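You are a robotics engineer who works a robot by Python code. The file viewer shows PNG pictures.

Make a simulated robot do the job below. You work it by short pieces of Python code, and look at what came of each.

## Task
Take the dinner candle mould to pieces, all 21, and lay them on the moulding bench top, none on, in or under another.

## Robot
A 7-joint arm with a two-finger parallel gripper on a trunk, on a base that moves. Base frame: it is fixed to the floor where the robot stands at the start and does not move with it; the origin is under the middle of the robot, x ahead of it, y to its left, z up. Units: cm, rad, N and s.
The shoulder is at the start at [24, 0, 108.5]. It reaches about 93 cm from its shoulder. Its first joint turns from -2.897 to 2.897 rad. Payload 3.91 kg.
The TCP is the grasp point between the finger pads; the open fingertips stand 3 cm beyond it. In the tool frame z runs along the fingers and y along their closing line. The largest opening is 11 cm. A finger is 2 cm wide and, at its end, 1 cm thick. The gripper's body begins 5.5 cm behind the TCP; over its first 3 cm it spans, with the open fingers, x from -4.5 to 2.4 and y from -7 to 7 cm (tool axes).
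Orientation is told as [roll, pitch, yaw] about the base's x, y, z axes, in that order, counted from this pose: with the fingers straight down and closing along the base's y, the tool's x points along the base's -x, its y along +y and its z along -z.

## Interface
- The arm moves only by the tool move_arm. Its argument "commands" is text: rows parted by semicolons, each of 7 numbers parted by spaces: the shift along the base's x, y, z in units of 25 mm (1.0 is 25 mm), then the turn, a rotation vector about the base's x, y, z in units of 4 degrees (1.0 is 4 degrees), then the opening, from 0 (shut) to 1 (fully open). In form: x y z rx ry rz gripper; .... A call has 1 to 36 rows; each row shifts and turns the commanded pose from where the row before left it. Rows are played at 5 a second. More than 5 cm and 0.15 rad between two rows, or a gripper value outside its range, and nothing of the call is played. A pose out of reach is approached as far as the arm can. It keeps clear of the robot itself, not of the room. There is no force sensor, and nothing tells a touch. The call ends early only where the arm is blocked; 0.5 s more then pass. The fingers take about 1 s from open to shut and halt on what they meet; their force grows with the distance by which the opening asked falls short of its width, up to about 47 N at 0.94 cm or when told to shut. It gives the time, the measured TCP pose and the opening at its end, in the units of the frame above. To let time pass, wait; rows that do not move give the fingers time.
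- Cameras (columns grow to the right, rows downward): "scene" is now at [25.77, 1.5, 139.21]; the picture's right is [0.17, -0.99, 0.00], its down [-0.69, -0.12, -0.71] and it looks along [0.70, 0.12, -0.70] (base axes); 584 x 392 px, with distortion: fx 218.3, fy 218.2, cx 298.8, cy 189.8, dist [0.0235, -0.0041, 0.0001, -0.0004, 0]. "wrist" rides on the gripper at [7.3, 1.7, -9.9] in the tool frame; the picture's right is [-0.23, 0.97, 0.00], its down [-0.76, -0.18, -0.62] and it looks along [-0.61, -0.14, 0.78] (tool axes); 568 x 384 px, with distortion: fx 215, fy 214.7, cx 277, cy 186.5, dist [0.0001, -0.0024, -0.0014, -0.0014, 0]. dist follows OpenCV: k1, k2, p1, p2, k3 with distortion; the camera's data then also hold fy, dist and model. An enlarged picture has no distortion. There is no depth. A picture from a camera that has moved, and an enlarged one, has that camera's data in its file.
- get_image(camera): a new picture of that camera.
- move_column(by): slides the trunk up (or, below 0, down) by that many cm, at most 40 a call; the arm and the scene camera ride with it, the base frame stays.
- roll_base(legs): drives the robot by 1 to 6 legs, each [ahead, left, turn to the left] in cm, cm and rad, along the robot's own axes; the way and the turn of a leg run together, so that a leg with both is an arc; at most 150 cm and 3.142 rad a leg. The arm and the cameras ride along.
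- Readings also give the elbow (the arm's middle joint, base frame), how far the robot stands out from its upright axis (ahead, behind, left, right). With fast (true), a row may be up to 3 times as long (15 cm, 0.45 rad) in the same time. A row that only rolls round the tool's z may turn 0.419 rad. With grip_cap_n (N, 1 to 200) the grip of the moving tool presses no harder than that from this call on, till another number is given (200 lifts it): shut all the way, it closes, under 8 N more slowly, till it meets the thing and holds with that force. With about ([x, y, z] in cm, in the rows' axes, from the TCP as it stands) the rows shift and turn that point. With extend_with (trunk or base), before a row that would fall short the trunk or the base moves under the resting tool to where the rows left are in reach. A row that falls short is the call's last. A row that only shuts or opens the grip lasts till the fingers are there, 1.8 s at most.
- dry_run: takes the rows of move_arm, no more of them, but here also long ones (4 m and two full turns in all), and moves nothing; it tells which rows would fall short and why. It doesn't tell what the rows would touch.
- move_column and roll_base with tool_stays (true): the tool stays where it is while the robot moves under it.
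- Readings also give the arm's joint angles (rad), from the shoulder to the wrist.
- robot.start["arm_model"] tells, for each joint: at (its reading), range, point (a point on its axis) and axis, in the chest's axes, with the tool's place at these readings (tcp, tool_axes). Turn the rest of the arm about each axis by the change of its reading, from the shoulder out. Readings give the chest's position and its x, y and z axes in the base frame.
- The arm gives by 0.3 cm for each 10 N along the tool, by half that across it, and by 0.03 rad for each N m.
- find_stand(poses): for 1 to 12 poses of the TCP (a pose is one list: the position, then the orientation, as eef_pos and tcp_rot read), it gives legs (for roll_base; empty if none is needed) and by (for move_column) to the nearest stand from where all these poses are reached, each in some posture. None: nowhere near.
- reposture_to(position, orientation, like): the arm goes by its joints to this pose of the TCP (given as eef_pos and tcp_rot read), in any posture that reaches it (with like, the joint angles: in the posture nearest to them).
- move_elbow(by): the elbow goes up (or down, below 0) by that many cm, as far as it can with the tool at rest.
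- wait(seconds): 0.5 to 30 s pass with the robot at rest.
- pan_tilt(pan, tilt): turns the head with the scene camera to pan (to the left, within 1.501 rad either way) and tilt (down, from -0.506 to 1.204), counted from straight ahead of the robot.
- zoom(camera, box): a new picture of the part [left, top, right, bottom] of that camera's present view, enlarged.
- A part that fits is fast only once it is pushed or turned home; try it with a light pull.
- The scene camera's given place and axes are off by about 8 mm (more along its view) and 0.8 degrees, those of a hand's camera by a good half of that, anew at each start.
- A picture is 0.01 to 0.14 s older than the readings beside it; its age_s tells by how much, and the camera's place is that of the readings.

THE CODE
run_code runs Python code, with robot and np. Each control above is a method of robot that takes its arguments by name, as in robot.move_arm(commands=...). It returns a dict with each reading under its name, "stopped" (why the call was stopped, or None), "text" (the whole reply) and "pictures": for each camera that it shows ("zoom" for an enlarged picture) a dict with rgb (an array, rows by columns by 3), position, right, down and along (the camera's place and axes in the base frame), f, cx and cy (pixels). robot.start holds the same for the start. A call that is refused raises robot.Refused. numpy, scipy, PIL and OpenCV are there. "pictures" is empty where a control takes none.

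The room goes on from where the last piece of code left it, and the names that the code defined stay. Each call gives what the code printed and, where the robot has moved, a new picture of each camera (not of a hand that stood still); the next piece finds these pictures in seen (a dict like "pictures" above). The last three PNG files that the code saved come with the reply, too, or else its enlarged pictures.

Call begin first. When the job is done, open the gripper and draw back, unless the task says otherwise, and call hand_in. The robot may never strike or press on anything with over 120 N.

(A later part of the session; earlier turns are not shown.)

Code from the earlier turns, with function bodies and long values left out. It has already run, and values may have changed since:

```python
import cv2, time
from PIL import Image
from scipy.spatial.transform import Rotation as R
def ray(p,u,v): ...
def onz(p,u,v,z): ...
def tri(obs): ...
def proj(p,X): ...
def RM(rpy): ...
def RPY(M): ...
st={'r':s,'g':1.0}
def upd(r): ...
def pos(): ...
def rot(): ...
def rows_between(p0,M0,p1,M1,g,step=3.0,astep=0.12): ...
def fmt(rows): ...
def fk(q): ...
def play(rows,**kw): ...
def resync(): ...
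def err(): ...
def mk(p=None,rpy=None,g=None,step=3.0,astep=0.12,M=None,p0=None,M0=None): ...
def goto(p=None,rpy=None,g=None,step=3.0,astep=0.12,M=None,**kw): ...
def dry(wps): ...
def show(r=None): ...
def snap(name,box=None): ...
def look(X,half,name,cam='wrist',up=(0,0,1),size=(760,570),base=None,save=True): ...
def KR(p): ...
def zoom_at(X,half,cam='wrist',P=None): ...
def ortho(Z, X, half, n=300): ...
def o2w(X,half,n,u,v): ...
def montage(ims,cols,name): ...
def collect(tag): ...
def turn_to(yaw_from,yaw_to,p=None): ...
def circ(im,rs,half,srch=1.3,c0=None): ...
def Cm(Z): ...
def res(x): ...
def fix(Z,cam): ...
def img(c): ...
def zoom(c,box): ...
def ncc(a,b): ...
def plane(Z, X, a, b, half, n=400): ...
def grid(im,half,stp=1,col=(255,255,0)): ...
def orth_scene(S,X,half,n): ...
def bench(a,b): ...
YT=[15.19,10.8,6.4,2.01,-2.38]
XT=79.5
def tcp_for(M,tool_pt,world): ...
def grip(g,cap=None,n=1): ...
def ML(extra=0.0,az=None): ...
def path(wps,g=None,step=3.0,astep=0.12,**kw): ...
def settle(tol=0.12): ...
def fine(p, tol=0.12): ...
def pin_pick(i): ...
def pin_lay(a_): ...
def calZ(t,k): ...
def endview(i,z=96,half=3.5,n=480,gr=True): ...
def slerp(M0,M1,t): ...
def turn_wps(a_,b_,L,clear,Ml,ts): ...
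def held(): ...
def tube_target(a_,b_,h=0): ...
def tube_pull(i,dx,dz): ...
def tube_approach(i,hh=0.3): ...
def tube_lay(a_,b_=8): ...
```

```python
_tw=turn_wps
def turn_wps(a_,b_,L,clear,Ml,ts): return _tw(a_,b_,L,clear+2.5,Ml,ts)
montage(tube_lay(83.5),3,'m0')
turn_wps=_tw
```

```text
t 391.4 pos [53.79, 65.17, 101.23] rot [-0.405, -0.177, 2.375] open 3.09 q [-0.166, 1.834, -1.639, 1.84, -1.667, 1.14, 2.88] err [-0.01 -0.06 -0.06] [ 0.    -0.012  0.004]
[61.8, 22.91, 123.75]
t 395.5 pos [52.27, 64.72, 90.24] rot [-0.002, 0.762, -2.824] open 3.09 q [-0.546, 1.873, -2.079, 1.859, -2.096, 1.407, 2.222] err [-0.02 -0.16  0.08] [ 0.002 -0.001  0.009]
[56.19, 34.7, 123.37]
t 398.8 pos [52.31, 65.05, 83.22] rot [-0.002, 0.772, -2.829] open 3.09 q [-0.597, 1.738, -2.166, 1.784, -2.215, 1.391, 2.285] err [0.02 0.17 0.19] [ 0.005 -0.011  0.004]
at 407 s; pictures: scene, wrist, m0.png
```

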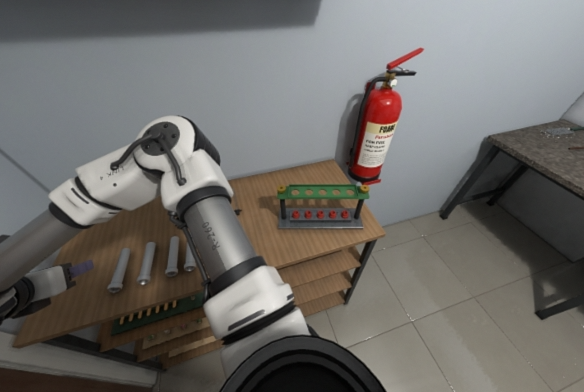

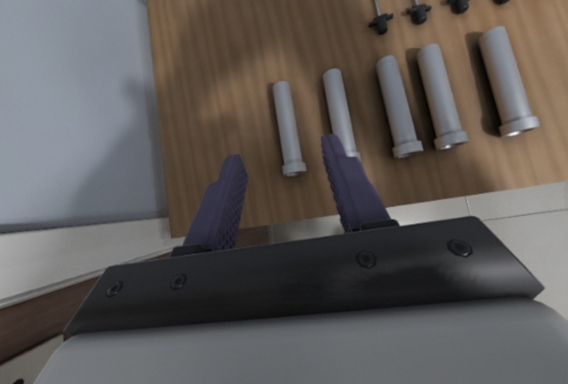

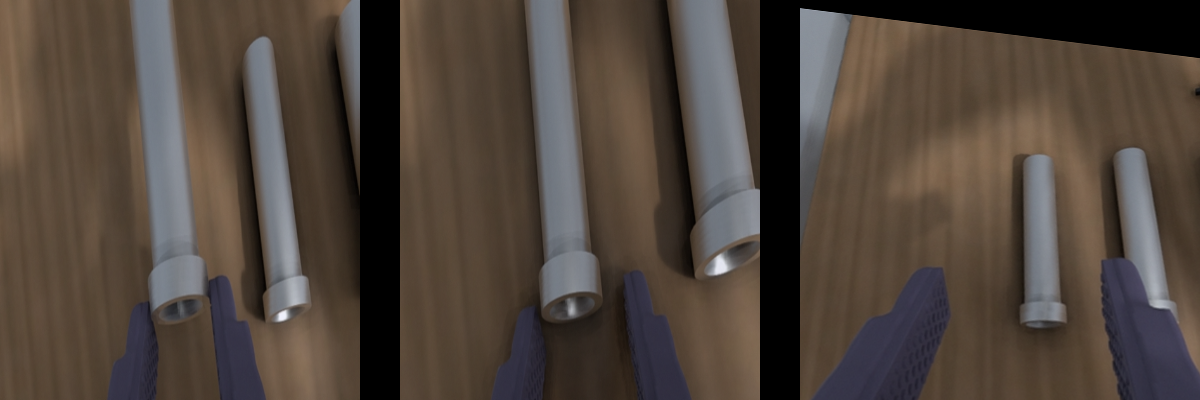

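```python
def MV(yaw): return RM([0,0,yaw])
NL=np.array([79.53,19.58,96.61]);NR=np.array([79.47,-6.75,96.61])
wps=[([st['p'][0]+3,st['p'][1]-3,110],st['M']),([76,24,112],MV(-3.3)),([*NL[:2],106],MV(-4.7))]
print(dry(wps));r=path(wps,g=0.4);show();print(r['text'])
st['p']=st['p']+0.5*(pos()-st['p'])
r=goto([*NL[:2],102],step=1);show()
def find_nut(X,srch=0.8):
    Z=zoom_at(X,3);im=ortho(Z,X,3,300);b=circ(im,[1.41,0.45],3,srch);im=im.copy()
    for r_ in [1.41,0.45]: cv2.circle(im,(int(b[1]),int(b[2])),int(r_*b[3]*50),(255,0,0),1)
    return o2w(X,3,300,b[1],b[2]),b[3],im,Z
X,k,im,Z=find_nut(NL);print(X,k)
look(NL-[0,0,0.7],3.5,'a1')
```

```text
every row is in reach
t 413.4 pos [79.54, 19.55, 105.97] rot [-0.002, 0.001, 1.591] open 4.38 q [0.761, 1.845, -1.508, 1.689, -1.295, 1.597, 2.492] err [ 0.01 -0.03 -0.03] [-0.001 -0.002  0.008]
clock: 413.4
eef_pos: [79.54, 19.55, 105.97]
tcp_rot: [-0.002, 0.001, 1.591]
opening: 4.38
joint angles: [0.761, 1.845, -1.508, 1.689, -1.295, 1.597, 2.492]
elbow: [55.56, -7.6, 124.56]
joints allow a turn about the tool's z of: [0.524, -5.411]
trunk travel left (down, up): [-66.0, 2.2]
robot x, y, heading: [4.31, 13.74, 0.001]
stands out: [81.1, 34.0, 34.0, 34.0]
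chest position: [18.04, 13.69, 114.47]
chest axes: [[1.0, 0.0001, 0.0001], [-0.0001, 1.0, 0.0], [-0.0001, 0.0, 1.0]]
head pan, tilt: [0.0, 0.78]
t 414.7 pos [79.5, 19.46, 101.84] rot [-0.001, 0.002, 1.593] open 4.38 q [0.764, 1.799, -1.567, 1.724, -1.349, 1.539, 2.505] err [-0.03 -0.12 -0.16] [-0.002 -0.001  0.01 ]
[79.55 19.47 96.61] 0.97
at 415 s; pictures: scene, wrist, a1.png
```

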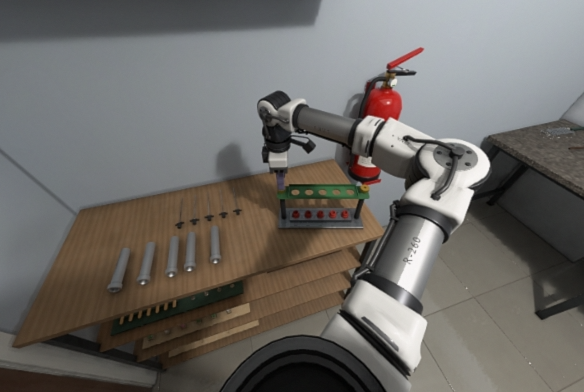

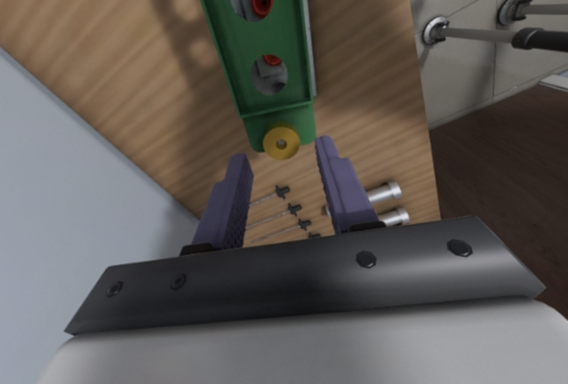

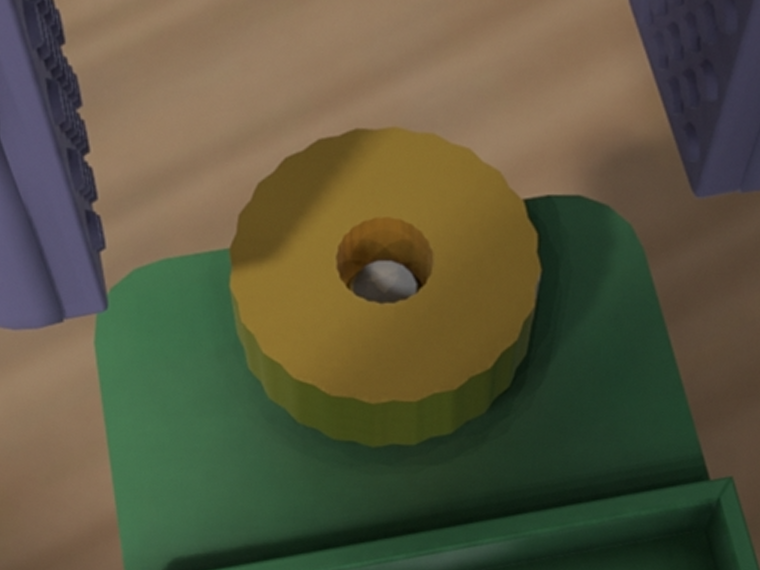

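```python
def spin(ang,dz=0,stp=0.2):
    n=int(np.ceil(abs(ang)/stp));return play([[0,0,dz/n/2.5,0,0,np.degrees(ang)/n/4,st['g']]]*n)
goto([79.53,19.56,98.8],g=0.36,step=0.7);show()
print(grip(0,40,2));show()
a=look(NL-[0,0,0.7],3.5,'a1',save=False,size=(500,400))['rgb']
S0=zoom('scene',[270,175,380,240])
spin(0.6,0.02,0.08);show()
b=look(NL-[0,0,0.7],3.5,'a1',save=False,size=(500,400))['rgb']
S1=zoom('scene',[270,175,380,240])
montage([a,b,S0['rgb'],S1['rgb']],2,'m')
```

```text
t 416.2 pos [79.45, 19.46, 98.5] rot [-0.003, 0.002, 1.591] open 3.97 q [0.761, 1.761, -1.616, 1.738, -1.395, 1.494, 2.515] err [-0.08 -0.1  -0.3 ] [-0.002 -0.003  0.008]
2.7
t 417.3 pos [79.61, 19.43, 98.56] rot [-0.003, 0.002, 1.591] open 2.7 q [0.761, 1.761, -1.616, 1.738, -1.396, 1.494, 2.515] err [ 0.08 -0.13 -0.24] [-0.002 -0.003  0.008]
t 419.3 pos [79.74, 19.39, 98.54] rot [-0.005, 0.004, 2.19] open 2.7 q [0.763, 1.738, -1.595, 1.737, -1.417, 1.515, 1.922] err [ 0.21 -0.17 -0.28] [-0.    -0.006  0.007]
at 419 s; pictures: scene, wrist, m.png
```

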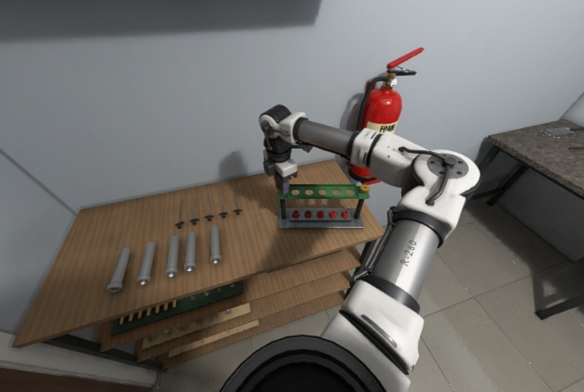

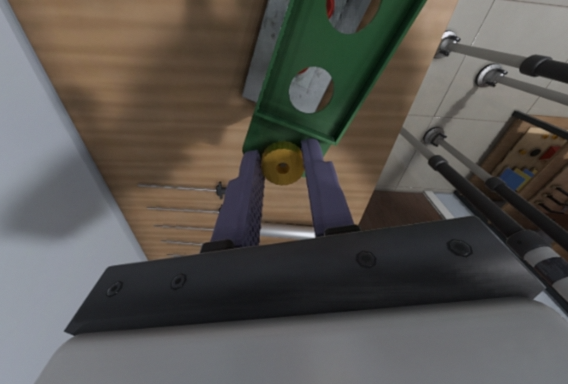

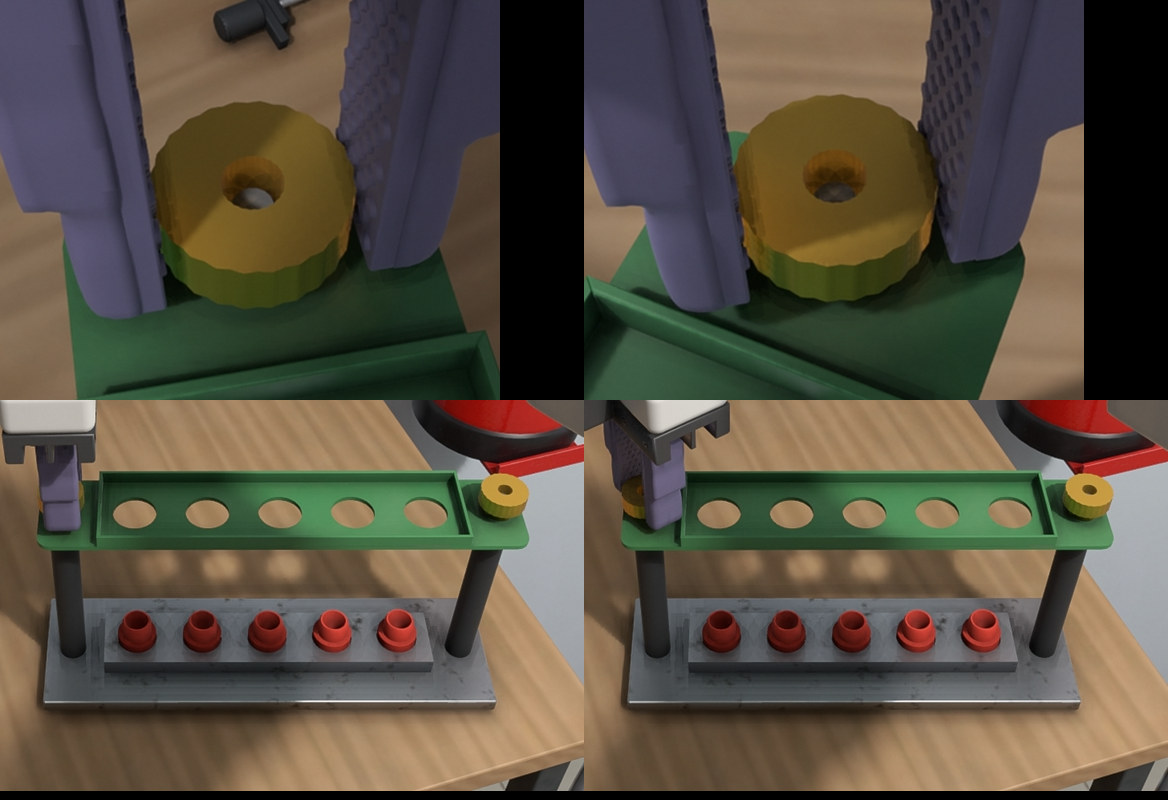

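```python
grip(0.34,n=2)
st['p']=st['p']+[0.05,-0.12,-0.25]
goto([79.55,19.53,98.88],step=0.3);show()
print(grip(0,40,2));show()
spin(2.3,0.05);show()
a=look(NL-[0,0,0.7],3.5,'a1',save=False,size=(500,400))['rgb']
spin(2.3,0.05);show()
b=look(NL-[0,0,0.7],3.5,'a1',save=False,size=(500,400))['rgb']
grip(0.36,n=2);show()
c=look(NL-[0,0,0.7],3.5,'a1',save=False,size=(500,400))['rgb']
S1=zoom('scene',[270,175,380,240])
montage([a,b,c,S1['rgb']],2,'m')
```

```text
t 420.7 pos [79.65, 19.62, 99.05] rot [-0.005, 0.006, 2.19] open 3.68 q [0.761, 1.742, -1.592, 1.737, -1.412, 1.518, 1.923] err [0.1  0.09 0.17] [-0.002 -0.008  0.007]
2.68
t 421.7 pos [79.67, 19.63, 99.05] rot [-0.009, 0.006, 2.189] open 2.68 q [0.761, 1.742, -1.592, 1.737, -1.412, 1.518, 1.923] err [0.12 0.1  0.17] [ 0.    -0.011  0.006]
t 424.6 pos [79.7, 19.62, 99.1] rot [-0.005, 0.006, -1.792] open 2.68 q [0.757, 1.66, -1.517, 1.726, -1.468, 1.609, -0.379] err [0.15 0.09 0.17] [0.007 0.004 0.008]
t 427.3 pos [79.62, 19.53, 99.03] rot [-0.008, -0.001, 0.506] open 2.68 q [0.752, 1.625, -1.485, 1.731, -1.508, 1.649, -2.665] err [0.07 0.   0.05] [-0.007 -0.005  0.006]
t 428.3 pos [79.34, 19.37, 99.03] rot [-0.009, -0.001, 0.51] open 3.96 q [0.756, 1.625, -1.485, 1.735, -1.508, 1.649, -2.665] err [-0.21 -0.16  0.05] [-0.007 -0.005  0.01 ]
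at 428 s; pictures: scene, wrist, m.png
```

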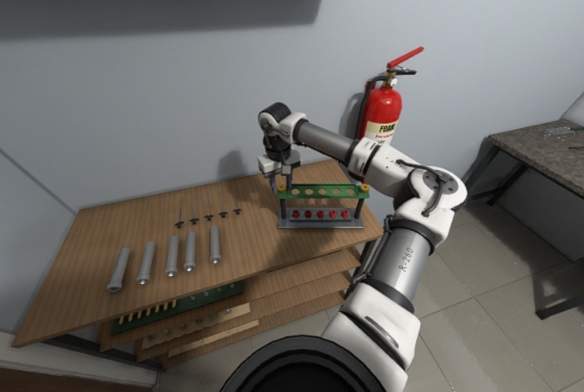

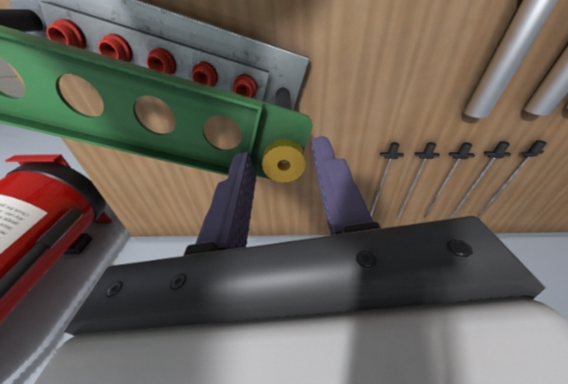

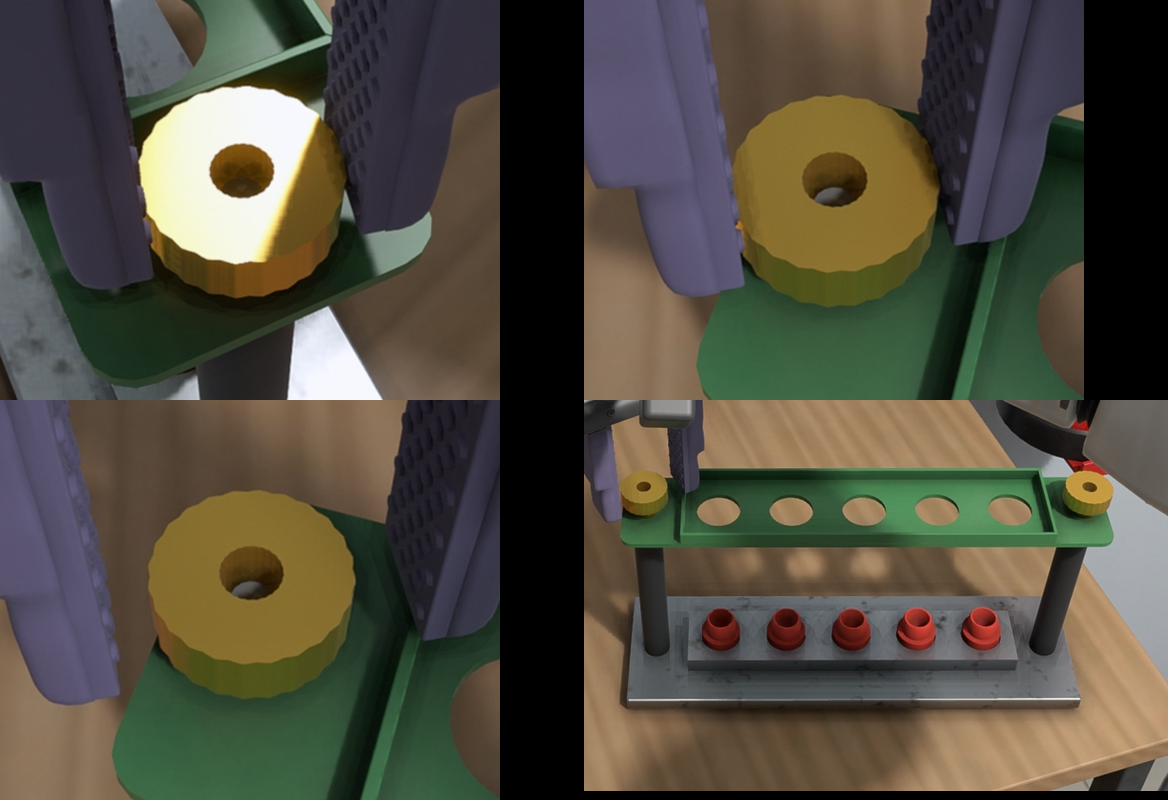

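```python
def nut_rise(N,hole_y,z0):
    P=img('wrist');Xn=np.array([N[0],N[1],z0]);Xh=np.array([XT,hole_y,94.6])
    Z=zoom_at((Xn+Xh)/2,5,P=P)
    im=ortho(Z,Xn,3,300);b=circ(im,[1.40,0.45],3,0.8);A=o2w(Xn,3,300,b[1],b[2])
    im2=ortho(Z,Xh,3,300);b2=circ(im2,[1.3],3,0.6);B=o2w(Xh,3,300,b2[1],b2[2])
    off=(B-Xh)[:2];A2=A[:2]-off;d=A-Z['position'];t=d[:2]/-d[2]
    dz=(A2-N[:2])@t/(t@t)
    im=im.copy();im2=im2.copy();cv2.circle(im,(int(b[1]),int(b[2])),int(70*b[3]),(255,0,0),1);cv2.circle(im2,(int(b2[1]),int(b2[2])),int(65*b2[3]),(255,0,0),1)
    return z0+dz,off,np.hstack([im,im2])
z_,off,im=nut_rise(NL,YT[0],96.7);print(z_,off);ims=[im]
def stroke(N,znut,rise,ang=5.2):
    spin(-ang,0,0.35)
    e=pos()-st['p'];st['p']=st['p']+0.3*e
    goto([N[0],N[1],znut+2.2],step=0.3)
    o=grip(0,30,2);p0=pos();assert 2.5<o<2.95,o
    spin(ang,rise,0.2);p1=pos()
    print('grip',o,p0,p1,'q',st['r']['joint angles'],'err',*err())
stroke(NL,96.75,0.13);grip(0.36,n=2)
z_,off,im=nut_rise(NL,YT[0],96.85);print(z_,off);ims.append(im)
ims.append(look(NL-[0,0,0.5],3.5,'a1',save=False,size=(400,300))['rgb'])
montage(ims,2,'m')
```

```text
96.67719248823116 [-0.05  0.01]
grip 2.7 [79.48 19.51 98.84] [79.58 19.57 99.11] q [0.749, 1.574, -1.477, 1.731, -1.555, 1.669, -2.669] err [ 0.05 -0.01  0.03] [-0.006  0.     0.008]
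96.81563496293064 [-0.01  0.03]
at 441 s; pictures: scene, wrist, m.png
```

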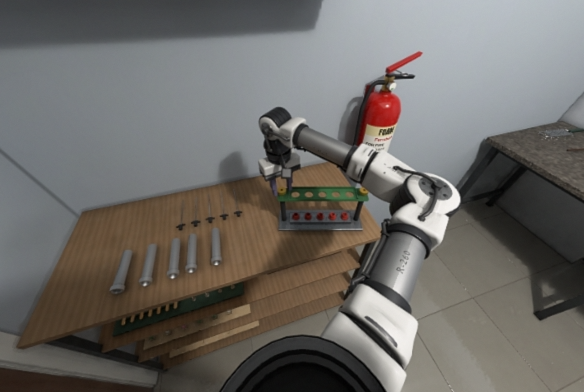

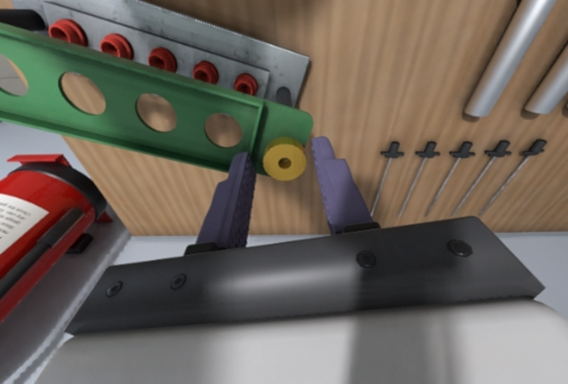

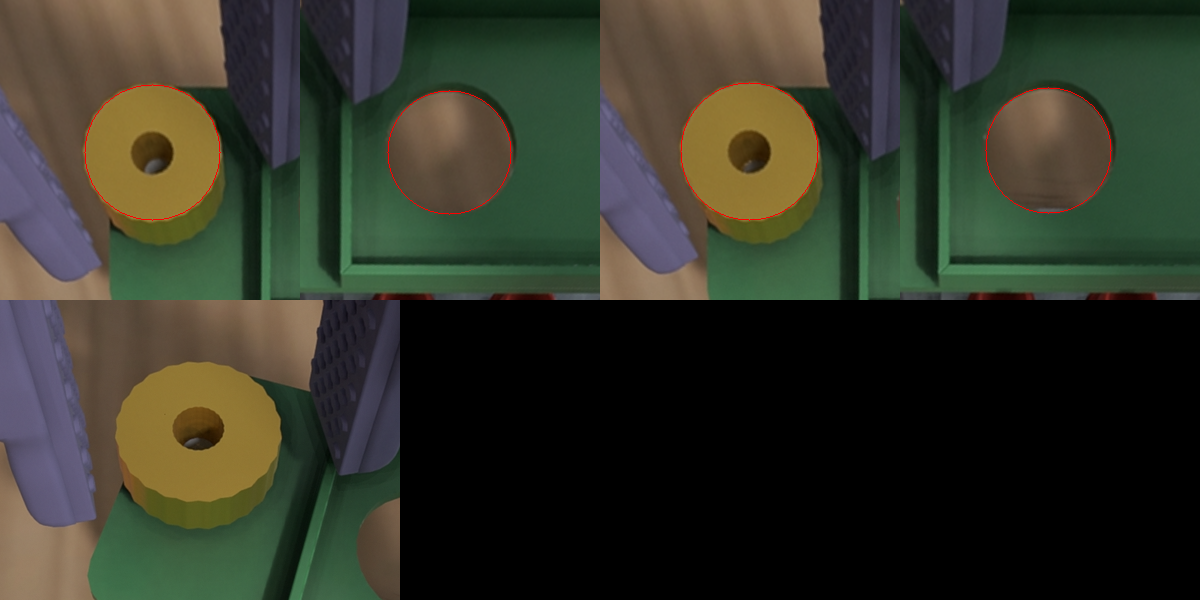

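```python
def pull_test(N,hy,zn):
    z1,_,im1=nut_rise(N,hy,zn)
    grip(0,4,1)
    goto(st['p']+[0,0,0.55],step=0.2)
    z2,off,im2=nut_rise(N,hy,z1+0.25)
    print('  nut z',round(z1,2),'-> pulled',round(z2,2),'off',off.round(2),'tcp',pos(),st['r']['opening'])
    return z1,z2,im2
zn=96.85;ims=[]
for k in range(3):
    stroke(NL,zn,0.13)
    z1,z2,im=pull_test(NL,YT[0],zn+0.13);ims.append(im)
    if z2-z1>0.25: print('FREE?');break
    zn=z1;grip(0.36,40,2)
ims.append(look([*NL[:2],zn-0.5],3.5,'a1',save=False,size=(400,300))['rgb'])
montage(ims,2,'m');zoom('scene',[270,175,340,225]);
```

```text
grip 2.69 [79.64 19.53 98.92] [79.63 19.58 99.07] q [0.752, 1.58, -1.475, 1.735, -1.548, 1.667, -2.665] err [ 0.1   0.   -0.11] [-0.004  0.003  0.007]
  nut z 96.74 -> pulled 96.93 off [ 0.04 -0.11] tcp [79.44 19.6  99.95] 1.98
grip 2.67 [79.56 19.55 98.95] [79.56 19.5  99.26] q [0.75, 1.597, -1.487, 1.733, -1.534, 1.655, -2.669] err [ 0.03 -0.08  0.19] [-0.006  0.001  0.009]
  nut z 96.97 -> pulled 97.02 off [0.   0.03] tcp [79.38 19.49 99.69] 2.71
grip 2.64 [79.55 19.59 99.31] [79.58 19.68 99.48] q [0.749, 1.613, -1.475, 1.726, -1.513, 1.663, -2.667] err [0.05 0.1  0.18] [-0.002  0.005  0.005]
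  nut z 97.17 -> pulled 97.81 off [0.02 0.04] tcp [ 79.52  19.68 100.19] 2.68
FREE?
at 483 s; pictures: scene, wrist, m.png
```

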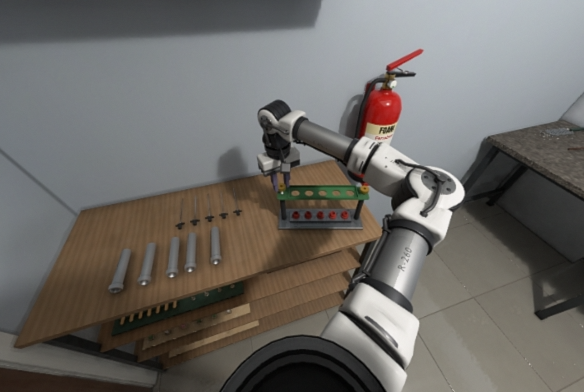

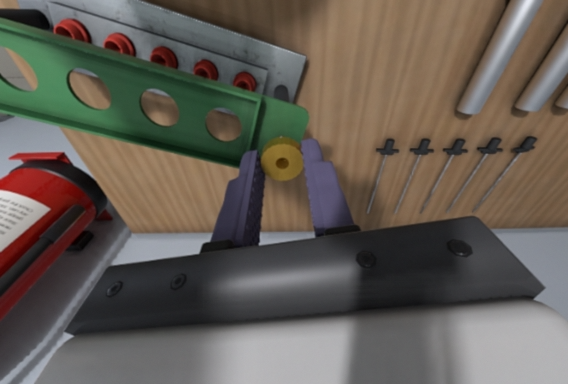

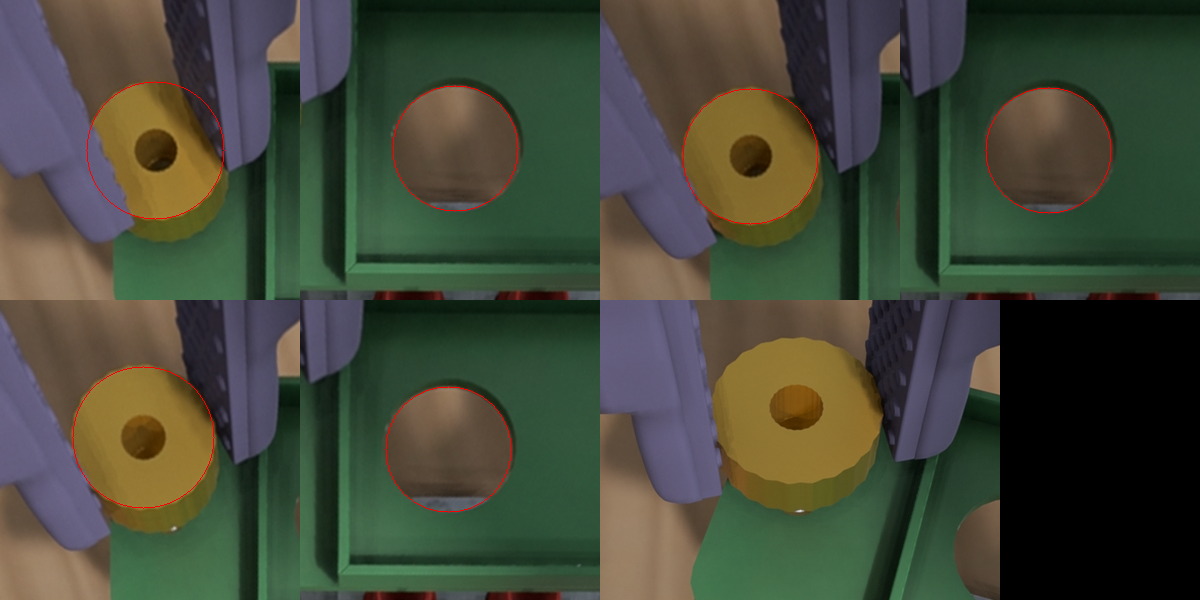

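```python
print(grip(0,25,2))
goto(st['p']+[0,0,2.5],step=0.4);goto(st['p']+[0,0,3],step=1);show()
a=look([80.8,19.5,98.5],6,'a1',cam='scene')
b=look([*NL[:2],98],5,'a2')
```

```text
2.69
t 486.0 pos [79.58, 19.63, 105.65] rot [-0.001, 0.005, 0.507] open 2.69 q [0.738, 1.689, -1.395, 1.689, -1.428, 1.735, -2.676] err [0.05 0.05 0.3 ] [-0.003  0.004  0.007]
at 486 s; pictures: scene, wrist, a1.png, a2.png
```

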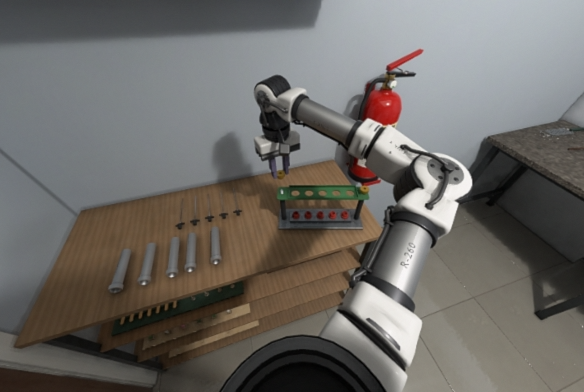

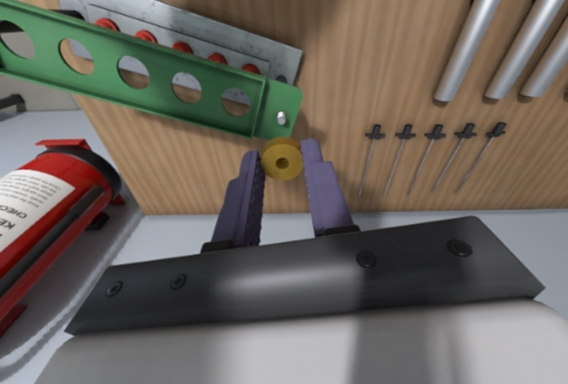

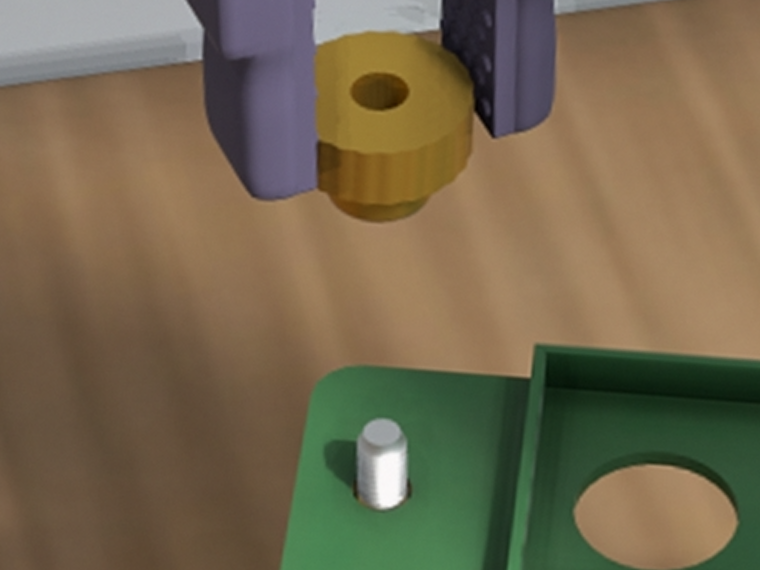

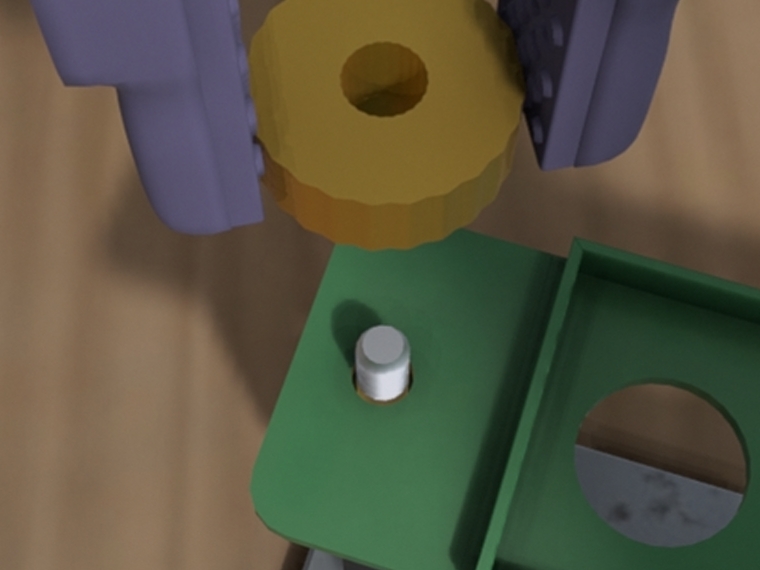

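```python
st['p']=st['p']+[0.03,0.05,0.2]
P1=bench(49,14)
wps=[([*P1,104],MV(0.3)),([*P1,87],MV(0.3))]
print(dry(wps+[([*P1,84],MV(0.3))]));path(wps,step=2);show();print(st['r']['elbow'])
st['p']=st['p']+0.5*(pos()-st['p'])
goto([*P1,84.8],step=0.5);show();a=look([*P1,81],4,'a1',save=False,size=(500,400))['rgb']
goto([*P1,84.35],step=0.15);show();b=look([*P1,81],4,'a1',save=False,size=(500,400))['rgb']
c=look([P1[0]+1.3,P1[1],81],6,'a1',cam='scene',save=False,size=(500,400))['rgb']
montage([a,b,c],3,'m')
```

```text
every row is in reach
t 490.0 pos [71.03, 34.61, 86.99] rot [-0.008, 0.002, 0.312] open 2.69 q [0.48, 1.518, -1.712, 1.871, -1.663, 1.459, -2.053] err [-0.15 -0.11 -0.01] [-0.008 -0.001  0.012]
[61.87, 0.34, 112.07]
t 491.3 pos [71.17, 34.64, 84.99] rot [-0.007, 0.002, 0.312] open 2.69 q [0.475, 1.494, -1.747, 1.854, -1.695, 1.433, -2.058] err [-0.01 -0.08  0.19] [-0.007 -0.     0.012]
t 492.4 pos [71.18, 34.67, 84.55] rot [-0.007, 0.002, 0.312] open 2.69 q [0.473, 1.491, -1.752, 1.85, -1.7, 1.428, -2.058] err [-0.   -0.05  0.2 ] [-0.007 -0.     0.012]
at 492 s; pictures: scene, wrist, m.png
```

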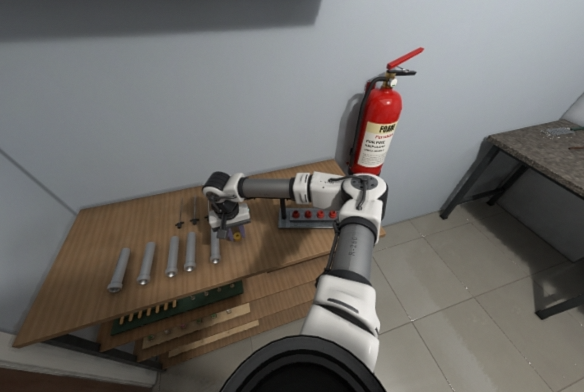

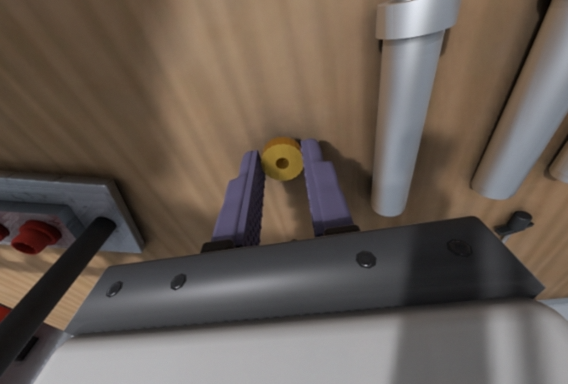

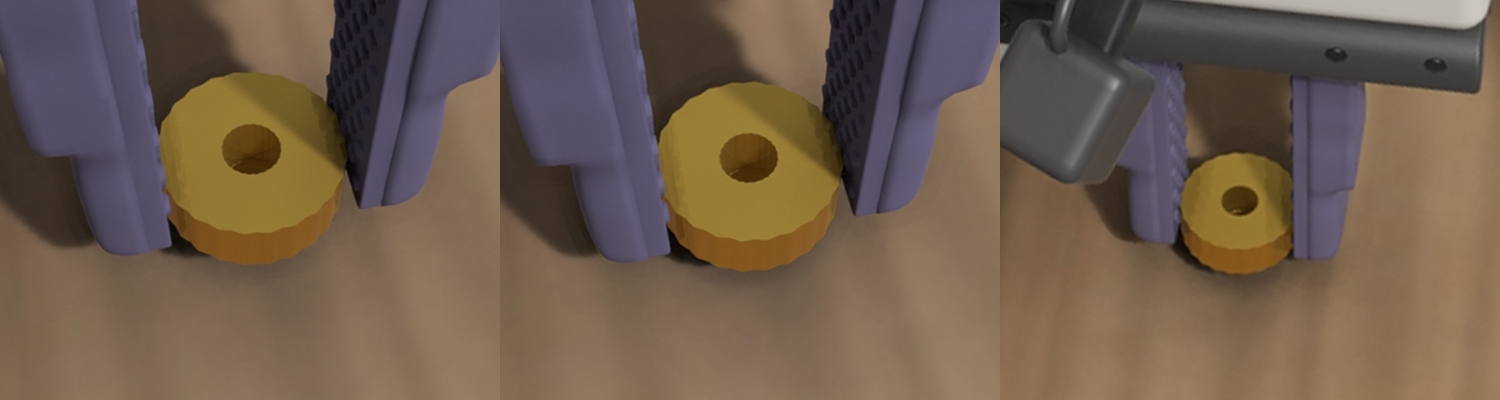

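```python
for k in range(2):
    goto(st['p']-[0,0,0.15],step=0.15);show()
a=look([*P1,81],4,'a1',save=False,size=(500,400))['rgb']
grip(0.34,n=3);show()
b=look([*P1,81],4,'a1',save=False,size=(500,400))['rgb']
path([(st['p']+[0,0,3],None,1),([*P1,106],None)])
c=look([*P1,81],6,'a1',save=False,size=(500,400))['rgb']
montage([a,b,c],3,'m')
wps=[([76,12,107],MV(-1.2)),([78,0,106],MV(-2.7)),([*NR[:2],105],MV(-4.2)),([*NR[:2],104],MV(-5.0))]
print(dry(wps));r=path(wps,g=0.37,astep=0.14);show();print(r['text'])
st['p']=st['p']+0.5*(pos()-st['p'])
r=goto([*NR[:2],101.5],step=1);show()
X,k,im,Z=find_nut(NR);print(X,k)
```

```text
t 492.8 pos [71.17, 34.68, 84.49] rot [-0.007, 0.002, 0.312] open 2.69 q [0.473, 1.489, -1.754, 1.85, -1.702, 1.426, -2.058] err [-0.01 -0.04  0.29] [-0.007 -0.     0.012]
t 493.3 pos [71.21, 34.81, 84.3] rot [-0.007, 0.002, 0.312] open 2.69 q [0.473, 1.487, -1.758, 1.848, -1.703, 1.424, -2.058] err [0.03 0.09 0.25] [-0.007 -0.     0.012]
t 494.5 pos [71.21, 34.81, 84.27] rot [-0.007, 0.002, 0.312] open 3.76 q [0.473, 1.487, -1.758, 1.848, -1.705, 1.424, -2.058] err [0.03 0.09 0.22] [-0.007 -0.     0.012]
every row is in reach
t 505.6 pos [79.44, -6.8, 104.17] rot [-0.007, 0.001, 1.295] open 4.05 q [1.171, 1.906, -1.648, 1.559, -1.239, 1.497, 2.208] err [-0.03 -0.05  0.17] [-0.003 -0.006  0.012]
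clock: 505.6
eef_pos: [79.44, -6.8, 104.17]
tcp_rot: [-0.007, 0.001, 1.295]
opening: 4.05
joint angles: [1.171, 1.906, -1.648, 1.559, -1.239, 1.497, 2.208]
elbow: [44.36, -16.07, 126.01]
joints allow a turn about the tool's z of: [0.873, -5.236]
trunk travel left (down, up): [-66.0, 2.3]
robot x, y, heading: [4.31, 13.74, 0.001]
stands out: [81.4, 34.0, 34.0, 37.3]
chest position: [18.11, 13.64, 114.42]
chest axes: [[1.0, 0.0001, 0.0001], [-0.0001, 1.0, -0.0001], [-0.0001, 0.0001, 1.0]]
head pan, tilt: [0.0, 0.78]
t 506.7 pos [79.52, -6.75, 101.56] rot [-0.005, 0.002, 1.3] open 4.05 q [1.171, 1.874, -1.681, 1.574, -1.271, 1.461, 2.215] err [ 0.05 -0.    0.06] [-0.003 -0.004  0.017]
[79.38 -6.99 96.61] 0.97
at 507 s; pictures: scene, wrist, m.png
```

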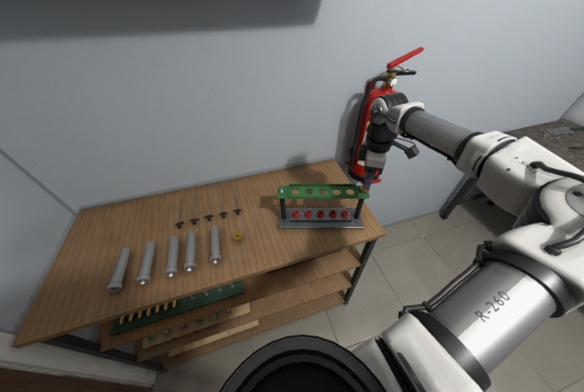

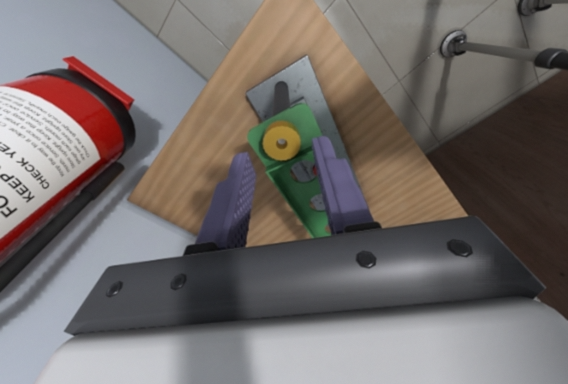

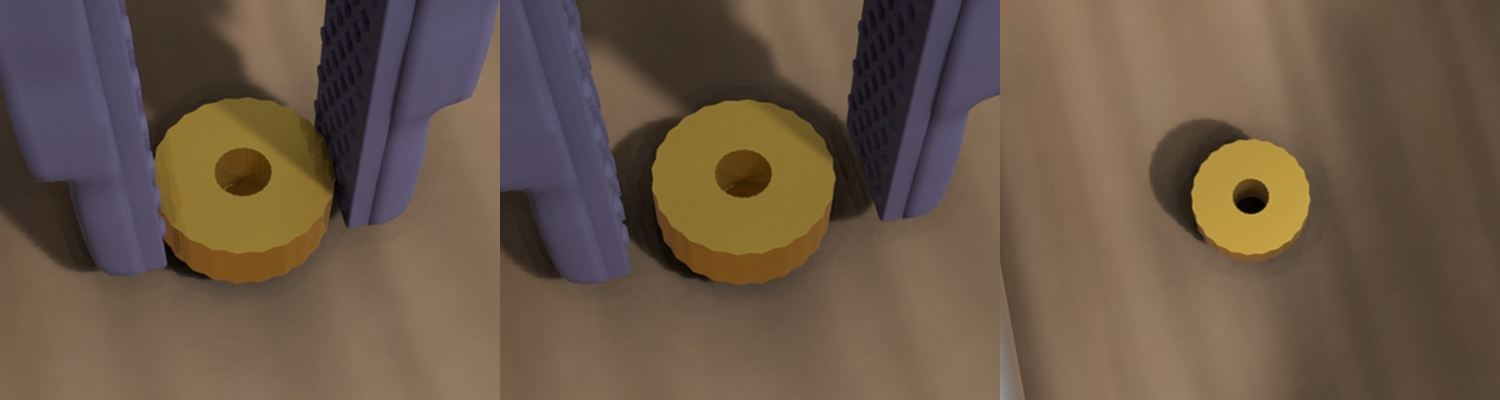

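```python
st['M']=R.from_rotvec([0,0,0.012]).as_matrix()@st['M']
NR=np.array([79.47,-6.83,96.61])
goto([*NR[:2],98.85],g=0.36,step=0.6);show()
print(grip(0,40,2));show()
S0=zoom('scene',[270,175,380,240])
spin(0.6,0.02,0.08);show();spin(4.4,0.1);show()
z_,off,im=nut_rise(NR,YT[4],96.7);print(z_,off)
grip(0.36,n=2);show()
z_,off,im2=nut_rise(NR,YT[4],96.7);print(z_,off)
S1=zoom('scene',[270,175,380,240])
montage([im,im2,S0['rgb'],S1['rgb']],2,'m')
```

```text
t 508.3 pos [79.37, -6.88, 98.95] rot [-0.005, 0.002, 1.3] open 3.94 q [1.168, 1.845, -1.714, 1.587, -1.3, 1.426, 2.224] err [-0.1  -0.05  0.1 ] [-0.003 -0.004  0.005]
2.62
t 509.5 pos [79.41, -6.89, 98.96] rot [-0.005, 0.001, 1.298] open 2.62 q [1.168, 1.845, -1.714, 1.587, -1.302, 1.424, 2.224] err [-0.06 -0.06  0.11] [-0.002 -0.005  0.003]
t 511.4 pos [79.42, -6.9, 98.97] rot [-0.005, 0.002, 1.89] open 2.62 q [1.173, 1.81, -1.679, 1.587, -1.333, 1.456, 1.641] err [-0.05 -0.07  0.1 ] [-0.    -0.005 -0.005]
t 516.2 pos [79.56, -6.81, 99.04] rot [-0.005, 0.006, 0.018] open 2.62 q [1.171, 1.658, -1.527, 1.578, -1.485, 1.62, -2.749] err [0.09 0.02 0.07] [-0.005  0.006  0.006]
96.83279998784992 [-0.14  0.  ]
t 517.0 pos [79.55, -6.93, 98.89] rot [-0.005, 0.005, 0.011] open 4.04 q [1.169, 1.656, -1.529, 1.576, -1.487, 1.618, -2.742] err [ 0.08 -0.1  -0.08] [-0.005  0.005 -0.001]
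96.72386394735193 [-0.06 -0.12]
at 517 s; pictures: scene, wrist, m.png
```

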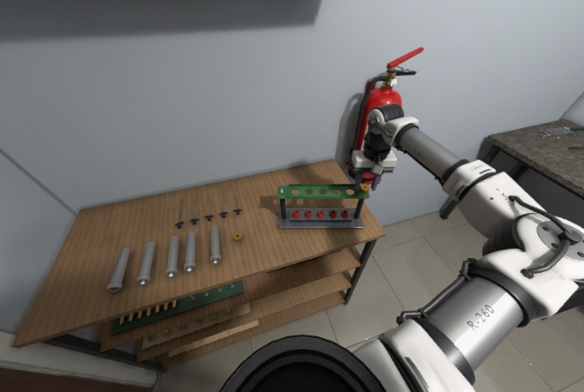

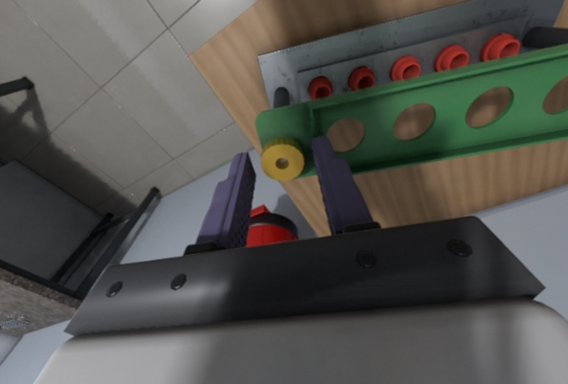

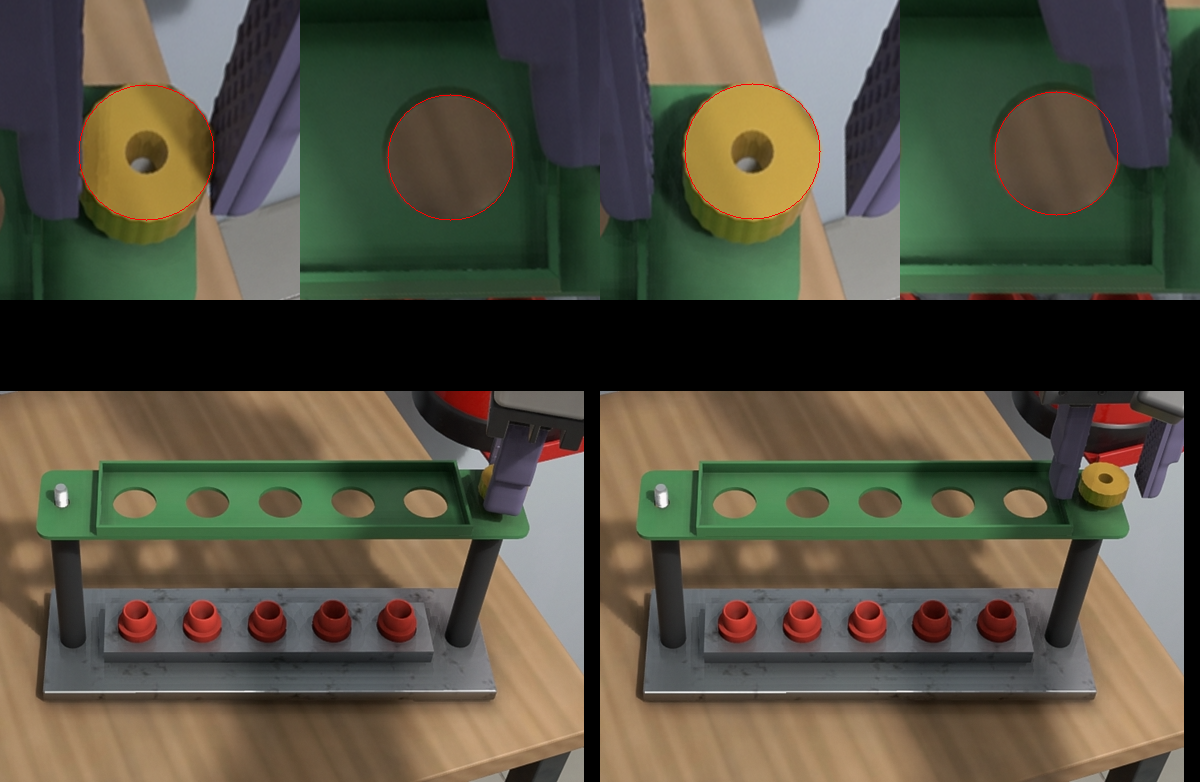

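```python
zn=96.72;ims=[]
for k in range(2,9):
    stroke(NR,zn-0.08,0.11,5.0)
    if k>=5:
        z1,z2,im=pull_test(NR,YT[4],zn+0.11);ims.append(im)
        if z2-z1>0.3 and st['r']['opening']>2.5: print('FREE?');break
    zn+=0.11;grip(0.36,40,2)
    print(k,nut_rise(NR,YT[4],zn)[:2])
ims.append(look([*NR[:2],zn-0.5],3.5,'a1',save=False,size=(400,300))['rgb'])
montage(ims,2,'m')
```

```text
grip 2.68 [79.49 -6.83 98.69] [79.44 -6.8  98.88] q [1.169, 1.656, -1.532, 1.576, -1.485, 1.62, -2.745] err [-0.03  0.03 -0.07] [-0.005  0.011  0.002]
2 (np.float64(96.83043832030378), array([-0.03, -0.04]))
grip 2.66 [79.46 -6.79 98.77] [79.64 -6.9  98.97] q [1.173, 1.646, -1.522, 1.585, -1.499, 1.62, -2.745] err [ 0.17 -0.07 -0.09] [-0.004 -0.002  0.007]
3 (np.float64(96.90055632325527), array([ 0.02, -0.19]))
grip 2.72 [79.57 -6.92 98.93] [79.53 -6.9  98.99] q [1.171, 1.635, -1.511, 1.58, -1.508, 1.634, -2.74] err [ 0.06 -0.07 -0.18] [ 0.001  0.004 -0.   ]
4 (np.float64(97.03499246098377), array([ 0.  , -0.04]))
grip 2.67 [79.49 -6.94 99.1 ] [79.39 -6.83 99.19] q [1.171, 1.627, -1.506, 1.583, -1.518, 1.637, -2.742] err [-0.08  0.   -0.09] [-0.004  0.002  0.003]
  nut z 97.13 -> pulled 97.08 off [-0.1  -0.02] tcp [79.53 -6.85 99.41] 2.7
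5 (np.float64(97.1249716630798), array([-0.01, -0.19]))
grip 2.72 [79.45 -6.97 99.11] [79.48 -6.91 99.16] q [1.171, 1.634, -1.522, 1.578, -1.504, 1.628, -2.744] err [ 0.01 -0.08 -0.23] [-0.001  0.009  0.   ]
  nut z 97.17 -> pulled 97.64 off [ 0.04 -0.12] tcp [79.37 -6.96 99.72] 2.72
FREE?
at 578 s; pictures: scene, wrist, m.png
```

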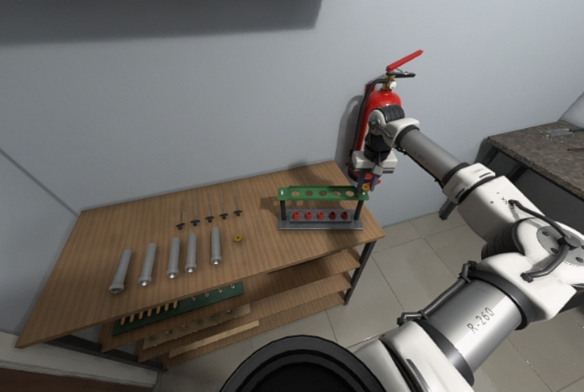

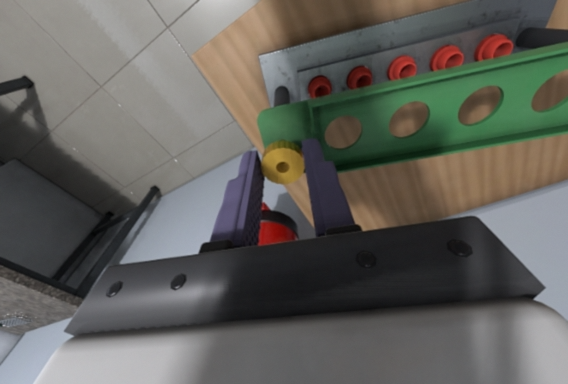

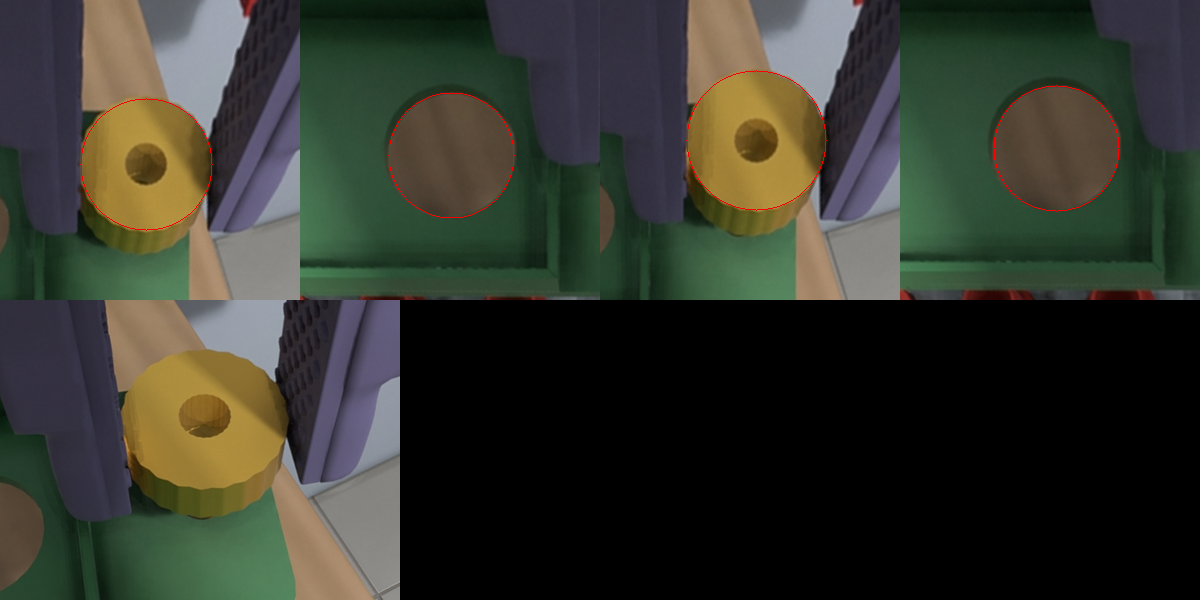

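```python
print(grip(0,10,1))
goto(st['p']+[0,0,1.2],step=0.25);show();print(nut_rise(NR,YT[4],98.8)[:2])
print(grip(0,25,1))
goto(st['p']+[0,0,4],step=0.8);show()
a=look([80.8,-7,98.5],7,'a1',cam='scene')
p=pos();Xn=np.array([p[0],p[1],p[2]-2.08]);X,k,im,Z=find_nut(Xn);print(X,Xn,k)
```

```text
2.72
t 579.3 pos [79.45, -6.83, 100.82] rot [-0.008, 0.004, 0.011] open 2.72 q [1.169, 1.651, -1.496, 1.58, -1.494, 1.651, -2.738] err [-0.02  0.   -0.32] [-0.008  0.004 -0.001]
(np.float64(98.81162931771773), array([0.04, 0.09]))
2.72
t 581.4 pos [79.43, -6.85, 104.95] rot [-0.008, 0.004, 0.011] open 2.71 q [1.162, 1.705, -1.447, 1.552, -1.443, 1.703, -2.749] err [-0.04 -0.02 -0.19] [-0.008  0.004 -0.001]
[ 79.46  -6.79 102.87] [ 79.43  -6.85 102.87] 0.96
at 581 s; pictures: scene, wrist, a1.png
```

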